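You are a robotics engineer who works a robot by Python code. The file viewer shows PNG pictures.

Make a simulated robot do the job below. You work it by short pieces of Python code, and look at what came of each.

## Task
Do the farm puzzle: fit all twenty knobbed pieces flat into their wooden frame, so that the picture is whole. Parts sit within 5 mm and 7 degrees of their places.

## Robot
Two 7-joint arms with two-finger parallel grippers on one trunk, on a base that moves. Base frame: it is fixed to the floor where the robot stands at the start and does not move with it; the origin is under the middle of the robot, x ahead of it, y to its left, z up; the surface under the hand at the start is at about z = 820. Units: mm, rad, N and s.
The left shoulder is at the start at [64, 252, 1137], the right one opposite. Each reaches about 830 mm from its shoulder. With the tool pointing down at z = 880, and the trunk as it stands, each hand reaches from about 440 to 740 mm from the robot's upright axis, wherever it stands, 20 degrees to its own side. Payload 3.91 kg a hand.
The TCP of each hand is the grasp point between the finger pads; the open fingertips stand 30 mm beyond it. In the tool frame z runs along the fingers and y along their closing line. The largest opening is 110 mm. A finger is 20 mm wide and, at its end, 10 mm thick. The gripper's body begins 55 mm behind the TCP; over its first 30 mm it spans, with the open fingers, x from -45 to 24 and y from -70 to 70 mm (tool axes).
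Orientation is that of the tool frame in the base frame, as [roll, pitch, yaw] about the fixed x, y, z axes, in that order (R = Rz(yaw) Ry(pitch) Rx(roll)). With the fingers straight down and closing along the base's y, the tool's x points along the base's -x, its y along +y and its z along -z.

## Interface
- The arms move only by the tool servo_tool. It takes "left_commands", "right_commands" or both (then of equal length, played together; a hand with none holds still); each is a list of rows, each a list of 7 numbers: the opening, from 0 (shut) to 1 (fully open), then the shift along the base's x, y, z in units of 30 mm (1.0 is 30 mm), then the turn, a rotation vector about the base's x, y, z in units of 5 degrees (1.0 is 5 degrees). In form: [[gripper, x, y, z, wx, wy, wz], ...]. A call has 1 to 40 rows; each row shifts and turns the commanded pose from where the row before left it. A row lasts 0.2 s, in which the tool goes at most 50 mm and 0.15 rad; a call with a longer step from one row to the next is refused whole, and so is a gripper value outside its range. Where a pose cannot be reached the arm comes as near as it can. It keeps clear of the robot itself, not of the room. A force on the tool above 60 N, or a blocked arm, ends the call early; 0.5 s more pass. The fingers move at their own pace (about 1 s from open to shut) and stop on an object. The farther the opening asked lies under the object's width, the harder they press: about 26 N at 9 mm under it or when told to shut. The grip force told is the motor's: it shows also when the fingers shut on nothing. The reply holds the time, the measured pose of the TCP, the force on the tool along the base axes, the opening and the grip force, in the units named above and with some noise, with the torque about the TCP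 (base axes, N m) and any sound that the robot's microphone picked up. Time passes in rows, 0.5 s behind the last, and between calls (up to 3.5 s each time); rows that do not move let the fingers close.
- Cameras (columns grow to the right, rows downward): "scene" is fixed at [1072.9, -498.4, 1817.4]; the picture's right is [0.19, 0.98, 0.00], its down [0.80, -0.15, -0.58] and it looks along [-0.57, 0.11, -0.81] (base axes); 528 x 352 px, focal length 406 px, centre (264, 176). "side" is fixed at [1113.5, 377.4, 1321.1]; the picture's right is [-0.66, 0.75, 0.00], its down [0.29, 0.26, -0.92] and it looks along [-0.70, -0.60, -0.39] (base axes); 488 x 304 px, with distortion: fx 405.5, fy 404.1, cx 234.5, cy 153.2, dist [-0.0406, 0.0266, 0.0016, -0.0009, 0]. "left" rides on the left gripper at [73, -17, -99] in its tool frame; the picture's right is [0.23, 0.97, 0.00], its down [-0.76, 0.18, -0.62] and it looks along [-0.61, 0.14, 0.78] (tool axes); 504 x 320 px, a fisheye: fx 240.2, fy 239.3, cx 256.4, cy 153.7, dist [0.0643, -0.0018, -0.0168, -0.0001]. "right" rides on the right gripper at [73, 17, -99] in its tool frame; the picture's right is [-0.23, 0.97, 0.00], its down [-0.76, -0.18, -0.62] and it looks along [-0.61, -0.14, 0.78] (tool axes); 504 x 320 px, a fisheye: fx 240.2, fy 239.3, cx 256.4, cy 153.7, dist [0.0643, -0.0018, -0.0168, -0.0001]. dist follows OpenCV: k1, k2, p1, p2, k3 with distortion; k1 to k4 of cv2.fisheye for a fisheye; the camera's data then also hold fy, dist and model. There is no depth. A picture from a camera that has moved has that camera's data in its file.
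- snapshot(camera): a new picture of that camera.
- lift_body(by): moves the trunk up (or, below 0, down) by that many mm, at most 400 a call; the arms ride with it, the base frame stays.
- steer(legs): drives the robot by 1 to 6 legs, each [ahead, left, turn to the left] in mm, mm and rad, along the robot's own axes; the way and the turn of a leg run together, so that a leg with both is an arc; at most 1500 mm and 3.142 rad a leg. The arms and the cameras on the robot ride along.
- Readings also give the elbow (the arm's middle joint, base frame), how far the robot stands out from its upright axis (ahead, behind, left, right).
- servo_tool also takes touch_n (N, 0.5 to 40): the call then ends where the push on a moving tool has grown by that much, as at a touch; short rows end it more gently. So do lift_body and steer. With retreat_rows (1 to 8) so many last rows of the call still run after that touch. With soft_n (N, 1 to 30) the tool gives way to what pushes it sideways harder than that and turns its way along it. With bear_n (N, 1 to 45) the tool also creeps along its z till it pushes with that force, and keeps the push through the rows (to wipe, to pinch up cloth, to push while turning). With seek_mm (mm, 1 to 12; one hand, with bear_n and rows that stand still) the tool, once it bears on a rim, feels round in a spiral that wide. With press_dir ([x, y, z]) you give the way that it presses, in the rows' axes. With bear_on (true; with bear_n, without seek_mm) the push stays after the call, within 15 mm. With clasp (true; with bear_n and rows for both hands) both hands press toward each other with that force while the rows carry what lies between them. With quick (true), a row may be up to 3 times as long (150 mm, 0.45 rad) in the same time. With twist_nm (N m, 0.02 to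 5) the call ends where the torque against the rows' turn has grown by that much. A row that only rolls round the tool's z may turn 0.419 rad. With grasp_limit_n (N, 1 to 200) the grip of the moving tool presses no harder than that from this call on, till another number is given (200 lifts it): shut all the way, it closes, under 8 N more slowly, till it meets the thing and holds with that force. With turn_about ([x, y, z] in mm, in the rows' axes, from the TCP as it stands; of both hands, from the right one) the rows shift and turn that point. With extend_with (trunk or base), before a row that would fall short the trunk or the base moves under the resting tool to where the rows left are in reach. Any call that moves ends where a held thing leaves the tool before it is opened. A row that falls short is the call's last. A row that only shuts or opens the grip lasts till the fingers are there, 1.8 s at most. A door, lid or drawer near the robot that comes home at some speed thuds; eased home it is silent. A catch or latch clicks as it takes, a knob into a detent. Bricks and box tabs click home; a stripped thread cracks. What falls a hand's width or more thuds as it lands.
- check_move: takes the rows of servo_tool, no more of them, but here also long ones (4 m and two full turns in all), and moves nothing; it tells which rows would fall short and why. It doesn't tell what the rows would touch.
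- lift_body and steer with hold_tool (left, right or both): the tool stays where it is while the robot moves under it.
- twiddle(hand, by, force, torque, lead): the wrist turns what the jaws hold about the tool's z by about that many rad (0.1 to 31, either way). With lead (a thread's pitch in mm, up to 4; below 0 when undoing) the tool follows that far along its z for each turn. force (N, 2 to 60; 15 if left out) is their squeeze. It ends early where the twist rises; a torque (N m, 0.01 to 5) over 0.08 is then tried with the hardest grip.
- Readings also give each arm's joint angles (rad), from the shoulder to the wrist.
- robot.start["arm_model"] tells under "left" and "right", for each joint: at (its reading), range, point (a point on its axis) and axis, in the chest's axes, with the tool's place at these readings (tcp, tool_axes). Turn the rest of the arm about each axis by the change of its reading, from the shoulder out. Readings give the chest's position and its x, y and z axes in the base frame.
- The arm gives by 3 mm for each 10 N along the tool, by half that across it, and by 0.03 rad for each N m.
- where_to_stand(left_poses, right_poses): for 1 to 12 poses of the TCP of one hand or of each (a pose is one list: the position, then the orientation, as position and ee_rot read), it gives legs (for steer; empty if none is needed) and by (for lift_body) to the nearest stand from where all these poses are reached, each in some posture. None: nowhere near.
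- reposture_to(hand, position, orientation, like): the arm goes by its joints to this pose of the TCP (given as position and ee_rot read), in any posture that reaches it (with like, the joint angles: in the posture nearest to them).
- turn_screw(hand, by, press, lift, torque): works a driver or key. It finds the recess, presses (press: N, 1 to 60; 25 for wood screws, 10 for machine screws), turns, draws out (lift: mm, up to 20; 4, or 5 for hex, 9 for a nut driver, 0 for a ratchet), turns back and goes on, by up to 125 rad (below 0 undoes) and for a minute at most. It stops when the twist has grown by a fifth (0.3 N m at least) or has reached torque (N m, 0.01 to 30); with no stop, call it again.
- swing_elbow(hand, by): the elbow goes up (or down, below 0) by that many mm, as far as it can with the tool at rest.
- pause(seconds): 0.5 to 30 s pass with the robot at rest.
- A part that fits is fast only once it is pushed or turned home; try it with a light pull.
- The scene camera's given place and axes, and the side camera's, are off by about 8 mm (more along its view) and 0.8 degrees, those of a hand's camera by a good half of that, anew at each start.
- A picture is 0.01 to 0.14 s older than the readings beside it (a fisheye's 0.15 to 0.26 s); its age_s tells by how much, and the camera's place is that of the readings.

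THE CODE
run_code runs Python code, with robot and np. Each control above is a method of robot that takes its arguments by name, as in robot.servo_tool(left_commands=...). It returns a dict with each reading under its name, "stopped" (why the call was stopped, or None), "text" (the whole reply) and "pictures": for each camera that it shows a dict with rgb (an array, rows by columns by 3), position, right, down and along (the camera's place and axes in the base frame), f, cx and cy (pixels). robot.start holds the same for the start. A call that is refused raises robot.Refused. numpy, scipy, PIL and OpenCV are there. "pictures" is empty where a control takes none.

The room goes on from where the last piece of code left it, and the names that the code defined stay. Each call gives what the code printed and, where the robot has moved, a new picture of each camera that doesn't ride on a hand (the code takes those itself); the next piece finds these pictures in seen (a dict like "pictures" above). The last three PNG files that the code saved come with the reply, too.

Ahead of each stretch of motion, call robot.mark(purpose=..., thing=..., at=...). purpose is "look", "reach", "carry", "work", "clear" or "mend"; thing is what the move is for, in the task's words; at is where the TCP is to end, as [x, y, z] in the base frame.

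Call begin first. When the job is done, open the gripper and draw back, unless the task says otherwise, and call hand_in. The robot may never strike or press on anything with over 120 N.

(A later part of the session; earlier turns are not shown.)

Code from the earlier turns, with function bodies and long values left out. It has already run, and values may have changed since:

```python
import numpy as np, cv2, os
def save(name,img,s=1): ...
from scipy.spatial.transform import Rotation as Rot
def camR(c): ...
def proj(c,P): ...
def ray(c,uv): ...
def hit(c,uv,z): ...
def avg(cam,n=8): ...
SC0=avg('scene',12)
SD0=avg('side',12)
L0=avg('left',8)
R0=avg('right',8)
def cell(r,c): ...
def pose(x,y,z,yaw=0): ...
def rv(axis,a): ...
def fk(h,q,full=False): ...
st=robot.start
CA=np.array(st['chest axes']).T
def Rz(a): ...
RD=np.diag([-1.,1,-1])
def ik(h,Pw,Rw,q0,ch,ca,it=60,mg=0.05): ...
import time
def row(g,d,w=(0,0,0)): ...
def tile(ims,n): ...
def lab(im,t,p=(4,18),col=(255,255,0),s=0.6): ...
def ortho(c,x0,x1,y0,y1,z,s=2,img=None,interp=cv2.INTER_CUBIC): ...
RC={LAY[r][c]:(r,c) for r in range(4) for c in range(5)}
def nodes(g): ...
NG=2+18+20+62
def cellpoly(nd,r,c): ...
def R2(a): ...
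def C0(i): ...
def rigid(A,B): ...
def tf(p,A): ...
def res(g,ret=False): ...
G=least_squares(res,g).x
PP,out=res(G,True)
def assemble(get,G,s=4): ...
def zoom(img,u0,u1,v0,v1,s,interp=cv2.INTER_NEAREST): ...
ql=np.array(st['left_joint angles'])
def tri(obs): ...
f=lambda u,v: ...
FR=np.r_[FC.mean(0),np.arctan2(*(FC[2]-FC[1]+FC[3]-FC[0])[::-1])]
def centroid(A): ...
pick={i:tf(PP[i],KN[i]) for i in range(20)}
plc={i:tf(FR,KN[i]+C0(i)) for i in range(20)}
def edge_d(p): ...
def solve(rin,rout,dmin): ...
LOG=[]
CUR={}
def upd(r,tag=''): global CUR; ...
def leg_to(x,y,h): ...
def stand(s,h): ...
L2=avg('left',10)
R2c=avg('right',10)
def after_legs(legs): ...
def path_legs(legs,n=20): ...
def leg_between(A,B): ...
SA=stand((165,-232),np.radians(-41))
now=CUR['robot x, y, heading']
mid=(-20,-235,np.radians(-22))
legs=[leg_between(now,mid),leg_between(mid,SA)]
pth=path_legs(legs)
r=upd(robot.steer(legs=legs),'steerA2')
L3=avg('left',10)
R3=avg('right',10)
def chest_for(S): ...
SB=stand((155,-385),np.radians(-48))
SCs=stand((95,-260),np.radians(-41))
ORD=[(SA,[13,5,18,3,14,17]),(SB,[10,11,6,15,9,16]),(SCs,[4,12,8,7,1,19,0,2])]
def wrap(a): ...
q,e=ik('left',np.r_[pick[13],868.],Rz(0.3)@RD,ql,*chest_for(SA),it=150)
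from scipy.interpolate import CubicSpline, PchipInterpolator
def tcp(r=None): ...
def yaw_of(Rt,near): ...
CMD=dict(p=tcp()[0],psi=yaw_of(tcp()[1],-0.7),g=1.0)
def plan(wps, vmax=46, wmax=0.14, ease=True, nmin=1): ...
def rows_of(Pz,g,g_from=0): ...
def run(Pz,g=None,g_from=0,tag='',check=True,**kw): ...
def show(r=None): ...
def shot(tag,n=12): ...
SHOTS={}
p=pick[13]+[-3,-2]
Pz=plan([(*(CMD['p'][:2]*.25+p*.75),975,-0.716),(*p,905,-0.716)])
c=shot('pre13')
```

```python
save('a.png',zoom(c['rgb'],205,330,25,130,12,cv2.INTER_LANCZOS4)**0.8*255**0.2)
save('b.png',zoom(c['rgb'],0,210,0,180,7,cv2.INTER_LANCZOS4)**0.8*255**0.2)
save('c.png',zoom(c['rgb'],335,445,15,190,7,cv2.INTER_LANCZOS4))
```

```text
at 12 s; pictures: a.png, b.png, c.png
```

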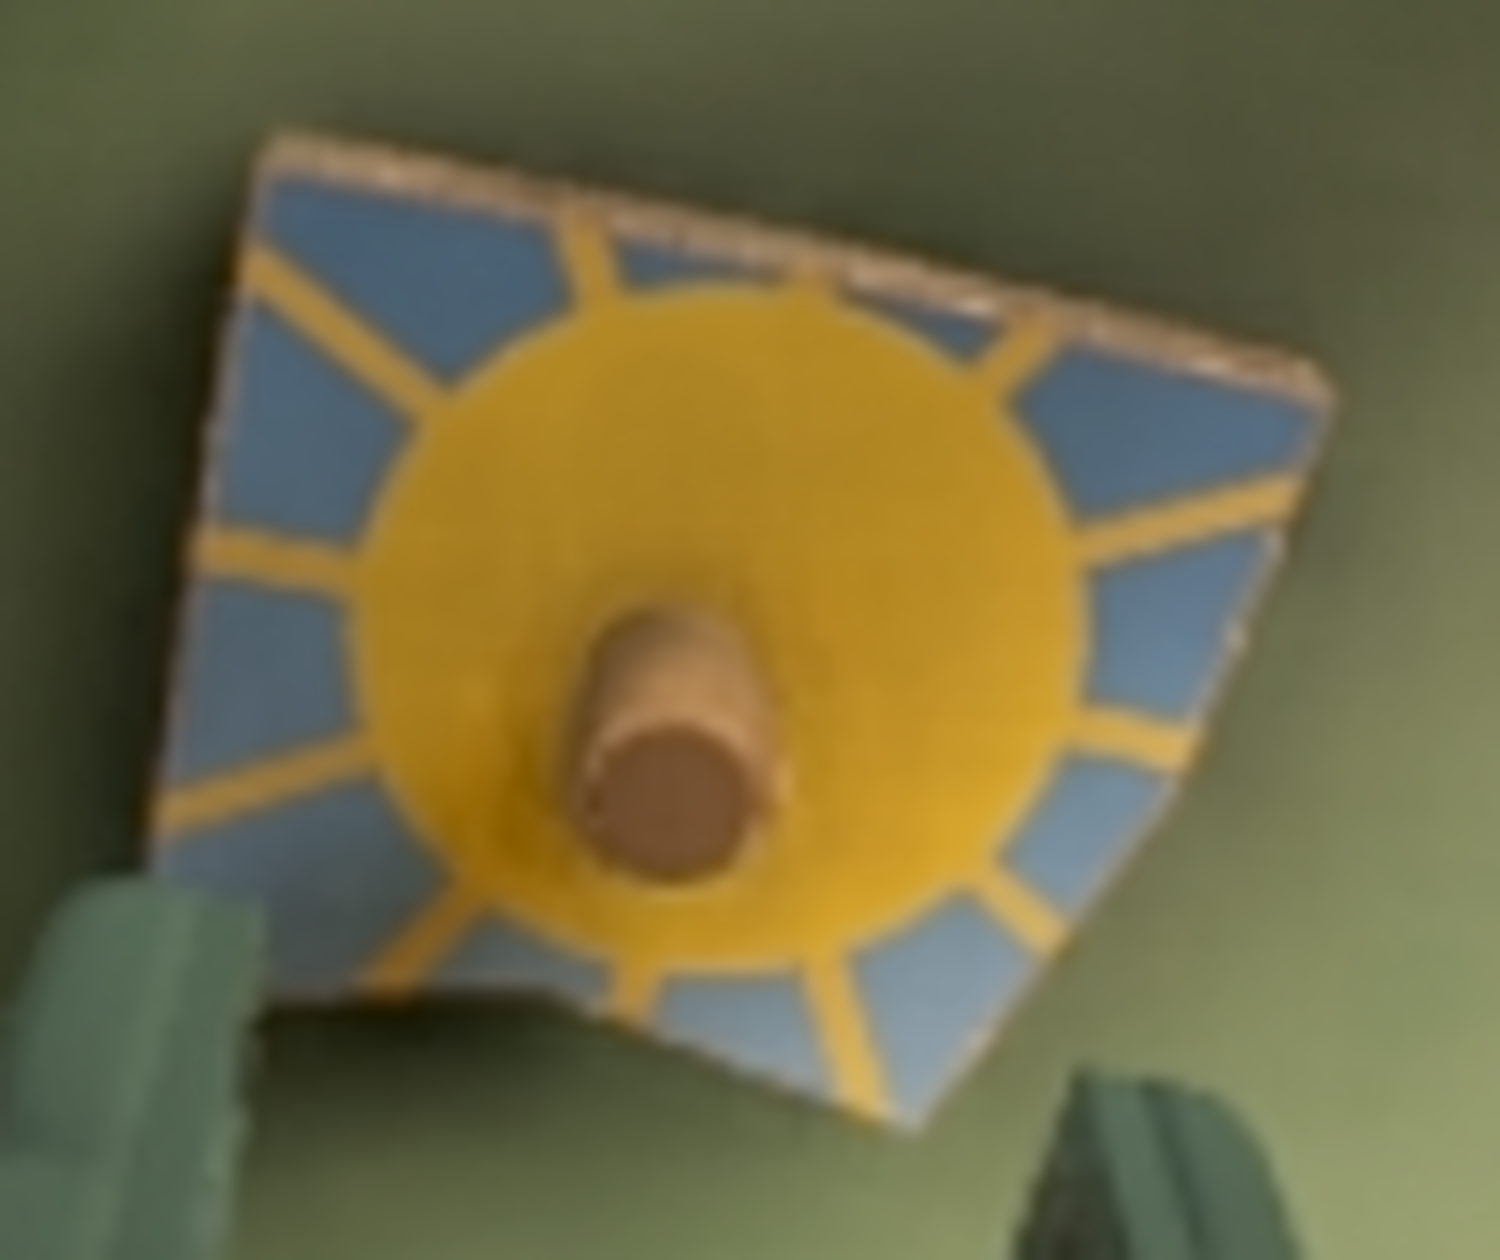

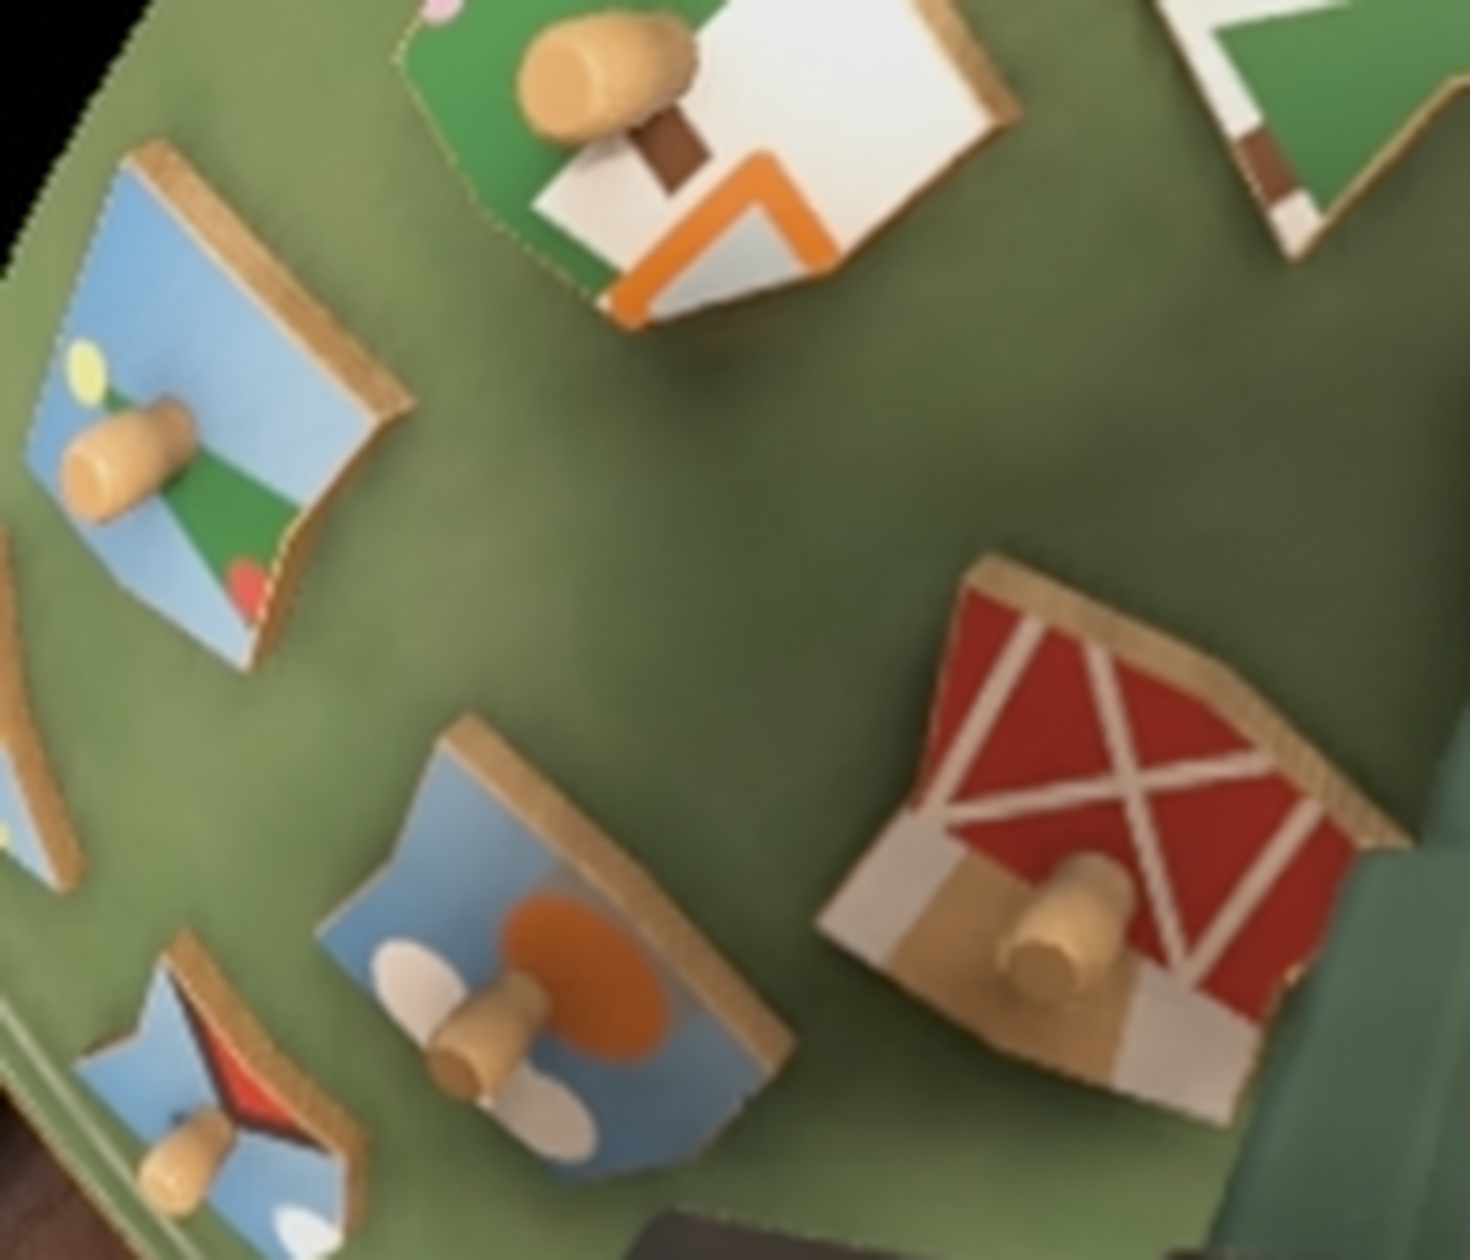

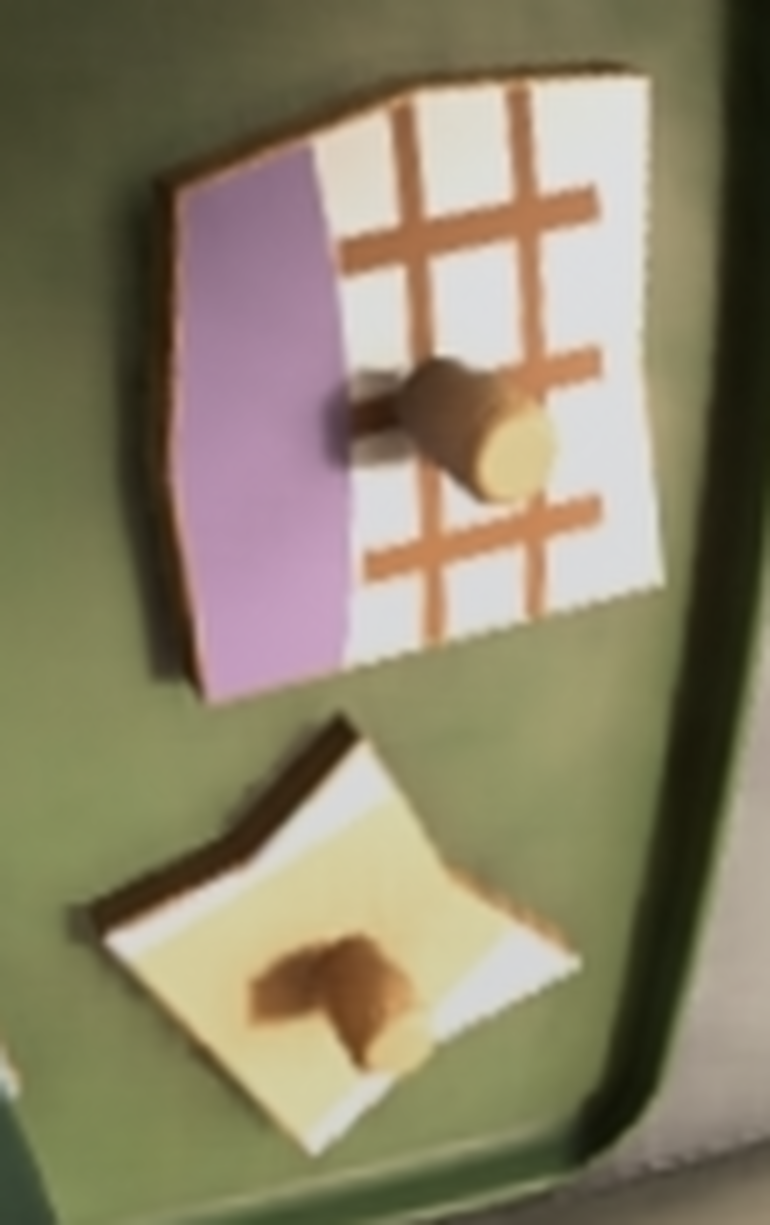

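```python
from scipy.ndimage import map_coordinates
from scipy.special import ndtr
PAR={}; PRI={}
def addp(n,v,sig,mean=None):
    PAR[n]=np.atleast_1d(np.array(v,float)); PRI[n]=(PAR[n].copy() if mean is None else np.broadcast_to(np.array(mean,float),PAR[n].shape).copy(),np.broadcast_to(np.array(sig,float),PAR[n].shape).copy())
g0=G.copy(); g0[41::2]=0; sg=np.full(NG,2.0); sg[:2]=5; sg[41::2]=0.05
addp('G',g0,sg); addp('ins',0.4,0.5); addp('th',6,2); addp('ztray',828,8)
addp('fdim',[298,210,16,16],5); addp('fz',[830,6,10],[8,2,3])
for k in ('left','right'): addp('m_'+k,np.zeros(6),[4,4,4,.008,.008,.008])
for k in ('scene','side'): addp('m_'+k,np.zeros(6),[8,8,14,.015,.015,.015])
for i in range(20): addp('t%d'%i,PP[i],[8,8,.1])
addp('F0',FR,[10,10,.05])
def camc(c,P=PAR):
    m=P['m_'+c['name']]; R=camR(c); d=dict((k,c[k]) for k in ('f','fy','cx','cy','dist','model') if k in c)
    pos=np.asarray(c['position'])+m[:3]@R; R=Rot.from_rotvec(m[3:]).as_matrix().T@R
    e=P.get('e_'+c['tag'])
    if e is not None: pos=pos+e[:3]; R=R@Rot.from_rotvec(e[3:]).as_matrix().T
    d.update(position=pos,right=R[0],down=R[1],along=R[2]); return d
def inset(A,c):
    d=np.roll(A,-1,0)-A; d/=np.linalg.norm(d,axis=1,keepdims=True); n=np.stack([-d[:,1],d[:,0]],1); n0=np.roll(n,1,0)
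    return A-c*(n+n0)/(1+(n*n0).sum(1))[:,None]
_gc={}
def polys(P=PAR):
    key=P['G'].tobytes()+P['ins'].tobytes()
    if key not in _gc:
        if len(_gc)>400: _gc.clear()
        nd=nodes(P['G']); _gc[key]={i:inset(cellpoly(nd,*RC[i]),P['ins'][0])-C0(i) for i in range(20)}
    return _gc[key]
def knob(i,P=PAR): return centroid(polys(P)[i])
def obj3d(o,P=PAR):
    # o=(kind,i,state); returns top vertices (n,3) and the vector down the side
    kind,i,s=o; p=P[s]
    if kind in('fin','fout'):
        W,Hh,bw,bh=P['fdim']; a,b=(Hh/2,W/2) if kind=='fin' else (Hh/2+bh,W/2+bw)
        A=np.array([[a,b],[a,-b],[-a,-b],[-a,b]]); A=A[::-1] if kind=='fin' else A
        return np.c_[tf(p,A),np.full(4,P['fz'][0])],np.array([0,0,-P['fz'][1 if kind=='fin' else 2]])
    A=polys(P)[i]
    if kind=='held':
        Rr=Rot.from_rotvec([p[4],p[5],0]).as_matrix()@Rz(p[2]); return np.c_[A,np.zeros(8)]@Rr.T+[p[0],p[1],p[3]],-Rr[:,2]*P['th'][0]
    z=P['ztray'][0] if kind=='tray' else P['fz'][0]-P['fz'][1]+P['th'][0]
    return np.c_[tf(p,A),np.full(8,z)],np.array([0,0,-P['th'][0]])
MOUNT={'left':(np.array([72.7,-16.4,-99.2]),np.array([[0.2276,0.9738,0],[-0.7616,0.1780,-0.6232],[-0.6068,0.1418,0.7821]])),
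       'right':(np.array([72.7,16.4,-99.2]),np.array([[-0.2276,0.9738,0],[-0.7616,-0.1780,-0.6232],[-0.6068,-0.1418,0.7821]]))}
def toolpose(c):
    t,M=MOUNT[c['name']]; U,_,Vt=np.linalg.svd(camR(c).T@M); Rt=U@Vt; return np.asarray(c['position'])-Rt@t,Rt
def fillhull(m,uv,v=1): cv2.fillConvexPoly(m,cv2.convexHull(np.round(np.clip(uv,-3000,3000)*8).astype(np.int32)),v,shift=3)
BODY={'left':np.array([(0,320),(0,262),(60,222),(93,171),(200,190),(330,207),(420,216),(440,262),(504,262),(504,320)]),
      'right':np.array([(0,320),(0,272),(63,272),(84,222),(250,208),(420,178),(448,170),(448,245),(504,245),(504,320)])}
def gripmask(c):
    h,w=c['rgb'].shape[:2]; m=np.zeros((h,w),np.uint8)
    if c['name'] not in BODY: return m
    cv2.fillPoly(m,[BODY[c['name']].astype(np.int32)],1); m[c['rgb'].max(2)<6]=1
    T,Rt=toolpose(c); cc=camc(c); o=c['open']/2
    for sg in (1,-1):
        for (x,y1,z0,z1) in ((10.5,10.5,0,30.5),(11,17,-20,9),(11.5,18,-40,-20),(13,22,-58,-40)):
            B=np.array([[a,sg*b,z] for a in(-x,x) for b in (o-.5,o+y1) for z in (z0,z1)]); fillhull(m,proj(cc,B@Rt.T+T))
    return m
def knobpts(o,P=PAR):
    V,dn=obj3d(o,P); up=-dn/np.linalg.norm(dn); cen=np.r_[centroid(V[:,:2]),V[:,2].mean()]; a=np.linspace(0,2*np.pi,12,endpoint=False); ring=np.c_[np.cos(a),np.sin(a),0*a]
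    return np.vstack([cen+ring*6.5,cen+ring*6.5+up*21])
def dense(V,n=6): return np.vstack([V[k]+(V[(k+1)%len(V)]-V[k])*(np.arange(n)/n)[:,None] for k in range(len(V))])
def masks(c):
    cc=camc(c); m=gripmask(c)
    for o in c['objs']:
        if o[0] in('tray','put','held'): fillhull(m,proj(cc,knobpts(o)))
    mh=m.copy()
    for o in c['objs']:
        if o[0]=='held':
            V,dn=obj3d(o)
            for k in (0,.5,1): cv2.fillPoly(m,[np.round(proj(cc,dense(V)+k*dn)*8).astype(np.int32)],1,shift=3)
    for poly in c.get('block',[]): cv2.fillPoly(m,[np.array(poly,np.int32)],1); cv2.fillPoly(mh,[np.array(poly,np.int32)],1)
    K=np.ones((3,3),np.uint8); return cv2.dilate(m,K),cv2.dilate(mh,K)
def overlay(c,box=None,s=3,obs=True):
    cc=camc(c); h,w=c['rgb'].shape[:2]; u0,u1,v0,v1=box or (0,w,0,h)
    im=(zoom(c['rgb'],u0,u1,v0,v1,s,cv2.INTER_CUBIC)**0.85*255**0.15).astype(np.uint8).copy(); T=lambda uv:np.round(((uv-[u0,v0]+.5)*s-.5)*8).astype(np.int32)
    for o in c['objs']:
        V,dn=obj3d(o); cv2.polylines(im,[T(np.clip(proj(cc,dense(V,20 if len(V)==4 else 4)),-2000,2000))],True,(255,0,255) if o[0]=='held' else (0,255,255),1,cv2.LINE_AA,3)
    if c['name'] in BODY:
        cs,_=cv2.findContours(gripmask(c),cv2.RETR_LIST,cv2.CHAIN_APPROX_NONE); cv2.polylines(im,[T(k[:,0].astype(float)) for k in cs],True,(255,128,0),1,cv2.LINE_AA,3)
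    if obs and 'ob' in c:
        for o,d in c['ob'].items():
            for m,wt in zip(d['m'],d['w']): cv2.circle(im,tuple(int(a) for a in T(m)),12 if wt>2 else 6,(255,0,0),-1,cv2.LINE_AA,3)
    return im
for cc_,nm,tag in ((L0,'left','L0'),(L2,'left','L2'),(L3,'left','L3'),(R0,'right','R0'),(R2c,'right','R2'),(R3,'right','R3'),(SC0,'scene','SC0'),(SD0,'side','SD0'),(c,'left','pre13')):
    cc_.update(name=nm,tag=tag); cc_.setdefault('open',110); cc_['objs']=[('tray',i,'t%d'%i) for i in range(20)]+[('fin',0,'F0'),('fout',0,'F0')]; SHOTS[tag]=cc_
print(toolpose(c)[0])
save('a.png',overlay(c)); save('b.png',overlay(L2)); save('c.png',overlay(L3))
```

```text
[ 509.26958498 -544.91871178  904.37358724]
at 12 s; pictures: a.png, b.png, c.png
```

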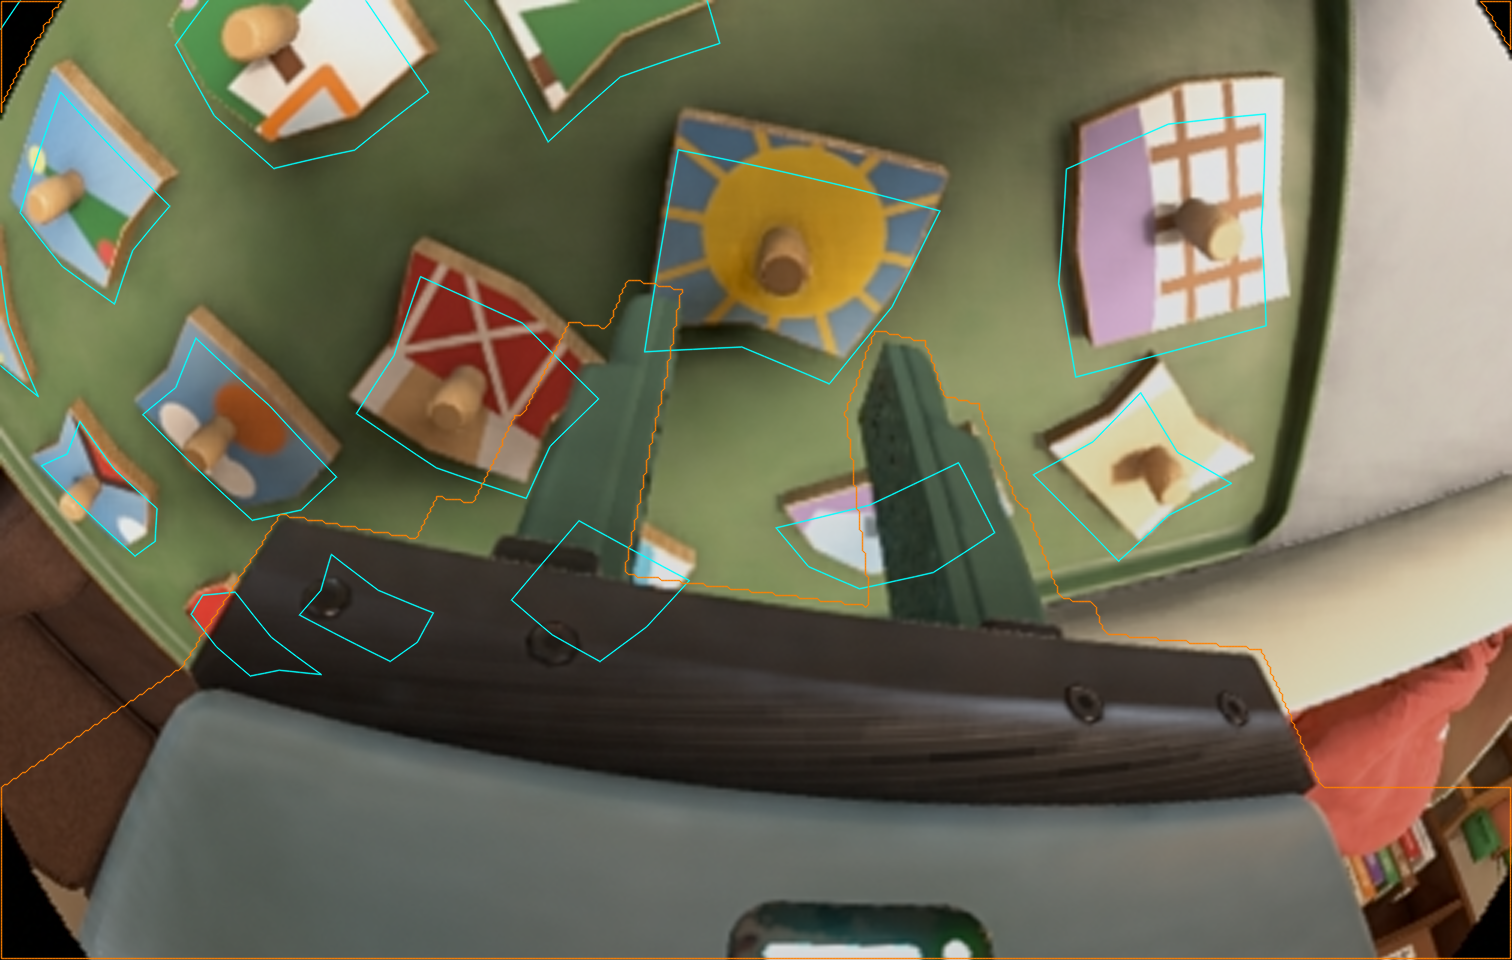

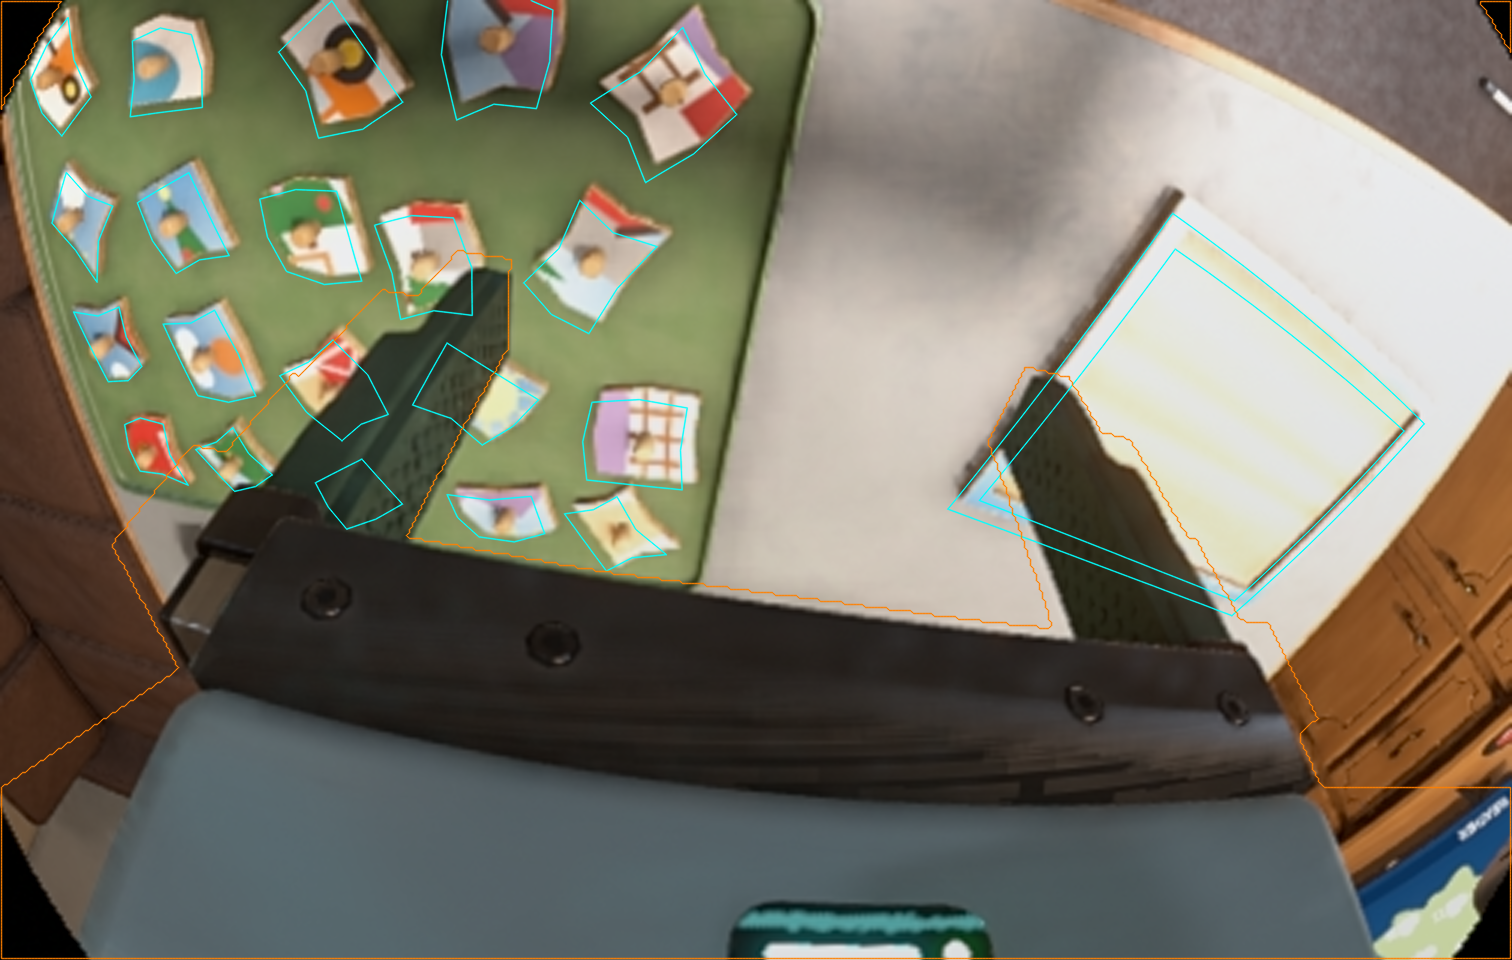

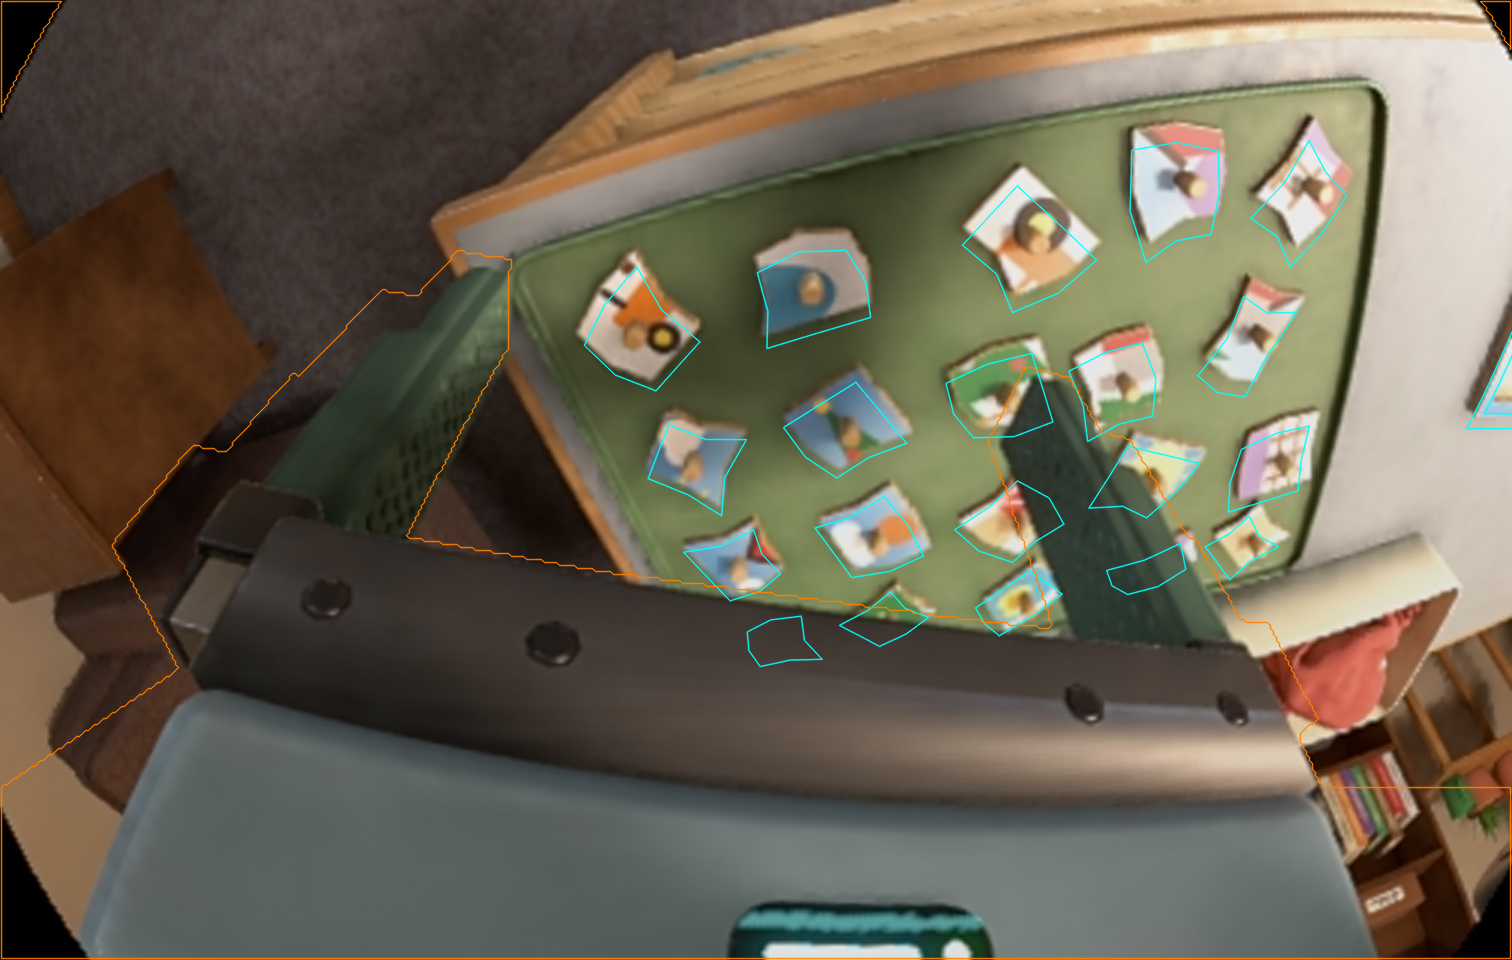

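```python
WOOD=np.array([1,0.74,0.46])
SIG={'left':0.8,'right':1.0,'scene':0.55,'side':0.7}
def samples(c,o,step=5.0):
    cc=camc(c); V,dn=obj3d(o); n=len(V); E=[];U=[];DU=[]
    q=(V-cc['position'])@camR(cc).T
    if n==8 and (q[:,2]<20).any(): return None
    for k in range(n):
        a,b=V[k],V[(k+1)%n]; d=proj(cc,a+(b-a)*np.linspace(0,1,41)[:,None]); s=np.r_[0,np.cumsum(np.linalg.norm(np.diff(d,axis=0),axis=1))]; Lp=s[-1]
        mg=1.8 if n==8 else 4
        if Lp<2*mg+1.5: continue
        st_=step*(1 if n==8 else 1.6); m=max(1,int(round((Lp-2*mg)/st_))); bd=np.interp(np.linspace(mg,Lp-mg,m+1),s,np.linspace(0,1,41))
        E+= [k]*m; U+=list((bd[1:]+bd[:-1])/2); DU+=list(np.diff(bd))
    if not E: return None
    E=np.array(E);U=np.array(U);DU=np.array(DU); A=V[E]; B=V[(E+1)%n]; Pm=A+(B-A)*U[:,None]
    uv=proj(cc,Pm); tg=proj(cc,Pm+(B-A)*DU[:,None]*.5)-proj(cc,Pm-(B-A)*DU[:,None]*.5); ln=np.linalg.norm(tg,axis=1); t=tg/ln[:,None]
    d=(B-A)/np.linalg.norm(B-A,axis=1,keepdims=True); n3=np.c_[-d[:,1],d[:,0],0*d[:,0]]; nn=np.c_[-t[:,1],t[:,0]]
    sc=((proj(cc,Pm+n3*.5)-uv)*nn).sum(1)*2; nn*=np.sign(sc)[:,None]; sc=np.abs(sc)
    w=((proj(cc,Pm+dn)-uv)*nn).sum(1)
    return dict(E=E,U=U,uv=uv,t=t,ln=ln,n=nn,sc=sc,ws=w,P=Pm,n3=n3,dn=dn)
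def sub(d,k): return {a:(b[k] if a!='dn' else b) for a,b in d.items()}
def visible(c,o,S,M,R):
    m=M[1] if o[0]=='held' else M[0]; h,w=m.shape; ok=np.ones(len(S['E']),bool)
    for f,e in ((0,-R),(0,0),(1,R),(1,0)):
        for a in (-.5,0,.5):
            p=S['uv']+S['n']*(f*np.maximum(S['ws'],0)+e)[:,None]+S['t']*(a*S['ln'])[:,None]; u=np.round(p[:,0]).astype(int); v=np.round(p[:,1]).astype(int)
            ins=(u>=1)&(u<w-1)&(v>=1)&(v<h-1); ok&=ins; ok[ins]&=m[v[ins],u[ins]]==0
    return ok
def gradmag(c):
    if 'gx' not in c:
        I=np.log(cv2.GaussianBlur(np.asarray(c['rgb'],np.float32),(0,0),0.7)+30); c['gx']=cv2.Sobel(I,cv2.CV_32F,1,0)/8; c['gy']=cv2.Sobel(I,cv2.CV_32F,0,1)/8
    return c['gx'],c['gy']
def coarse(c,R=16,objs=None):
    M=masks(c); gx,gy=gradmag(c); h,w=gx.shape[:2]; c.setdefault('ob',{})
    for o in objs or c['objs']:
        S=samples(c,o,2.5)
        if S is None: continue
        ok=visible(c,o,S,M,2)
        if ok.mean()<0.6 and len(obj3d(o)[0])==8 or ok.sum()<12: continue
        S=sub(S,ok); dd=np.array([(a,b) for a in range(-R,R+1) for b in range(-R,R+1)]); sc=0
        for f in (0,1):
            p=np.round(S['uv']+f*S['n']*np.maximum(S['ws'],0)[:,None]).astype(int)[None]+dd[:,None]; u=p[...,0].clip(0,w-1); v=p[...,1].clip(0,h-1)
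            gn=np.linalg.norm(gx[v,u]*S['n'][None,:,0,None]+gy[v,u]*S['n'][None,:,1,None],axis=2); sc=sc+np.minimum(gn,.15).mean(1)
        d=dd[np.argmax(sc)]; c['ob'][o]=dict(E=S['E'],U=S['U'],m=S['uv']+d,n=S['n'],w=np.full(len(S['E']),0.3),f=np.zeros(len(S['E'])))
RIM=0.4
def measure(c,R=2.5,objs=None):
    M=masks(c); sg=SIG[c['name']]; img=np.asarray(c['rgb'],np.float32); c.setdefault('ob',{})
    if objs is None: c['ob']={}
    for o in objs or c['objs']:
        c['ob'].pop(o,None); S=samples(c,o)
        if S is None: continue
        ok=visible(c,o,S,M,2.0)
        if c.get('filt'): ok&=c['filt'](c,o,S)
        if ok.sum()<2: continue
        S=sub(S,ok); n=len(S['E']); ds=np.arange(-R,R+.01,0.25); out=[]
        for j in range(n):
            w=max(S['ws'][j],0); rim=RIM*S['sc'][j]; mg=3*sg+0.4
            s=np.arange(-rim-R-mg,w+R+mg,0.5); a=np.linspace(-.42,.42,5)*S['ln'][j]
            p=S['uv'][j]+s[:,None,None]*S['n'][j]+a[None,:,None]*S['t'][j]
            I=cv2.remap(img,p[...,0].astype(np.float32),p[...,1].astype(np.float32),cv2.INTER_CUBIC,borderMode=cv2.BORDER_REPLICATE).mean(1)
            x=s[None]-ds[:,None]; p0=ndtr((x+rim)/sg); p1=ndtr(x/sg); p2=ndtr((x-w)/sg)
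            wt=np.clip((x+rim+mg)*2,0,1)*np.clip((w+mg-x)*2,0,1)
            # unknowns: print rgb, background rgb, rim gain, side gain
            A=np.zeros((len(ds),len(s),3,8))
            for k in range(3): A[:,:,k,k]=1-p0; A[:,:,k,3+k]=p2
            A[...,6]=(p0-p1)[...,None]*WOOD; A[...,7]=(p1-p2)[...,None]*WOOD
            sw=np.sqrt(wt)[...,None]; A=(A*sw[...,None]).reshape(len(ds),-1,8); b=(I[None]*sw).reshape(len(ds),-1)
            lvl=np.clip(I.max(1).mean()*1.35,120,250); lam=np.array([0,0,0,0,0,0,0.2,0.01])+1e-6; mu=np.array([0,0,0,0,0,0,lvl,lvl*.7])
            xs=np.linalg.solve(np.einsum('dij,dik->djk',A,A)+np.diag(lam),(np.einsum('dij,di->dj',A,b)+lam*mu)[...,None])[...,0]
            e=((np.einsum('dij,dj->di',A,xs)-b)**2).sum(1)+(lam*(xs-mu)**2).sum(1)
            # reward what the edge model explains beyond a straight ramp
            Wn=wt/wt.sum(1,keepdims=True); Im=Wn@I; var=(wt[...,None]*(I[None]-Im[:,None])**2).sum((1,2))
            cost=np.log(e+150)-np.log(var+150)+0.5*(ds/R)**2
            k=int(np.argmin(cost))
            if k==0 or k==len(ds)-1 or cost[k]>-0.9: continue
            cu=cost[k-1]-2*cost[k]+cost[k+1]; d=ds[k]+0.25*(cost[k-1]-cost[k+1])/(2*cu)
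            cur=cu/0.0625; sd=np.sqrt(0.18**2+0.25/max(cur,1e-3))
            out.append((j,d,1/sd))
        if len(out)<2: continue
        j,d,wt=np.array(out).T; j=j.astype(int); f=np.where(S['ws'][j]>0,0.5,0.0)
        c['ob'][o]=dict(E=S['E'][j],U=S['U'][j],m=S['uv'][j]+S['n'][j]*(d+f*S['ws'][j])[:,None],n=S['n'][j],w=wt*{'left':1,'right':.6,'scene':.7,'side':.5}[c['name']],f=f)
def resid(c,o,P=PAR,cc=None):
    d=c['ob'][o]; V,dn=obj3d(o,P); A=V[d['E']]; B=V[(d['E']+1)%len(V)]
    return ((proj(cc or camc(c,P),A+(B-A)*d['U'][:,None]+d['f'][:,None]*dn)-d['m'])*d['n']).sum(1)
def deps(c,o):
    k=o[0]; return ['m_'+c['name'],'e_'+c['tag'],o[2]]+{'tray':['G','ins','th','ztray'],'put':['G','ins','th','fz'],'held':['G','ins','th'],'fin':['fdim','fz'],'fout':['fdim','fz']}[k]
def gidx():
    base=nodes(PAR['G']); out={i:[] for i in range(20)}
    for k in range(NG):
        g=PAR['G'].copy(); g[k]+=1; nd=nodes(g)
        for i in range(20):
            if np.abs(cellpoly(nd,*RC[i])-cellpoly(base,*RC[i])).max()>1e-9: out[i].append(k)
    return out
GI=gidx(); COV={}
def ba(cs,free=None,it=3,verbose=False):
    names=[n for n in PAR if (free is None or n in free or (callable(free) and False)) and (n in('G','ins','th') or any(n in deps(c,o) for c in cs for o in c.get('ob',{})))]
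    off=dict(zip(names,np.r_[0,np.cumsum([len(PAR[n]) for n in names])])); N=sum(len(PAR[n]) for n in names)
    for _ in range(it):
        Hs=np.zeros((N,N)); gr=np.zeros(N); tot=[]; pert={}
        def PP_(n,k):
            if (n,k) not in pert:
                h=1e-2*min(PRI[n][1][k],1.0); Q=dict(PAR); Q[n]=PAR[n].copy(); Q[n][k]+=h; pert[n,k]=(Q,h)
            return pert[n,k]
        for c in cs:
            cc=camc(c); cp={}
            for o,d in c.get('ob',{}).items():
                r=resid(c,o,PAR,cc); z=r*d['w']; w=d['w']/np.sqrt(1+(z/1.5)**2); cols=[]; J=[]; tot.append(r)
                for n in deps(c,o):
                    if n not in off: continue
                    for k in (GI[o[1]] if n=='G' else range(len(PAR[n]))):
                        Q,h=PP_(n,k)
                        if n[:2] in('m_','e_'):
                            if (n,k) not in cp: cp[n,k]=camc(c,Q)
                            J.append((resid(c,o,PAR,cp[n,k])-r)/h)
                        else: J.append((resid(c,o,Q,cc)-r)/h)
                        cols.append(off[n]+k)
                if not cols: continue
                J=np.array(J).T*w[:,None]; Hs[np.ix_(cols,cols)]+=J.T@J; gr[cols]+=J.T@(r*w)
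        for n in names:
            s=slice(off[n],off[n]+len(PAR[n])); iv=1/PRI[n][1]**2; Hs[s,s]+=np.diag(iv); gr[s]+=iv*(PAR[n]-PRI[n][0])
        C=np.linalg.inv(Hs); dx=-C@gr
        for n in names:
            s=slice(off[n],off[n]+len(PAR[n])); PAR[n]=PAR[n]+dx[s]; COV[n]=np.sqrt(np.diag(C)[s])
    if verbose:
        for c in cs:
            if c.get('ob'):
                r=np.concatenate([resid(c,o) for o in c['ob']]); print(c['tag'],len(r),'mad %.2f'%np.median(np.abs(r)),'mean %.2f'%np.median(r),end=' | ')
        print()
def pr(*ns):
    for n in ns: print(n,PAR[n].round(4 if n[:2] in('m_','e_') else 3),'+-',COV.get(n,np.zeros(1)).round(4 if n[:2] in('m_','e_') else 3))
t=time.time()
CS=[SHOTS[k] for k in ('L0','L2','L3','pre13','R0','R2','R3','SC0')]
for c_ in CS: c_['ob']={}; coarse(c_,16 if c_['tag']=='pre13' else 11 if c_['name']!='scene' else 3,[o for o in c_['objs'] if o[0]=='tray'])
ba(CS,[n for n in PAR if n not in('G','ins','th')],it=6,verbose=True); pr('m_left','m_right','m_scene','ztray'); print(time.time()-t)
save('a.png',overlay(c,obs=False)); save('b.png',overlay(L2,obs=False)); save('c.png',overlay(SC0,obs=False))
```

```text
L0 94 mad 0.69 mean 0.38 | L2 378 mad 0.53 mean 0.01 | L3 312 mad 0.32 mean 0.20 | pre13 479 mad 0.52 mean 0.47 | R0 392 mad 0.29 mean 0.16 | R2 400 mad 0.38 mean 0.22 | R3 81 mad 0.28 mean 0.24 | SC0 304 mad 0.32 mean -0.11 | 
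m_left [ 1.0000e-02  2.9746e+00  2.2343e+00  3.0000e-04 -6.7000e-03  7.9000e-03] +- [1.4411e+00 1.9681e+00 2.2464e+00 2.2000e-03 1.8000e-03 1.7000e-03]
m_right [ 5.3044e+00  3.1720e+00  4.3611e+00 -4.5000e-03 -1.0000e-04  2.7000e-03] +- [1.7127e+00 2.4978e+00 2.3251e+00 4.2000e-03 2.6000e-03 1.9000e-03]
m_scene [ 2.73040e+00 -4.10820e+00 -1.29461e+01  1.70000e-03  6.00000e-04
 -2.00000e-04] +- [6.7153e+00 6.8332e+00 6.5083e+00 6.0000e-03 5.9000e-03 5.0000e-03]
ztray [828.193] +- [2.695]
2.846087694168091
at 12 s; pictures: a.png, b.png, c.png
```

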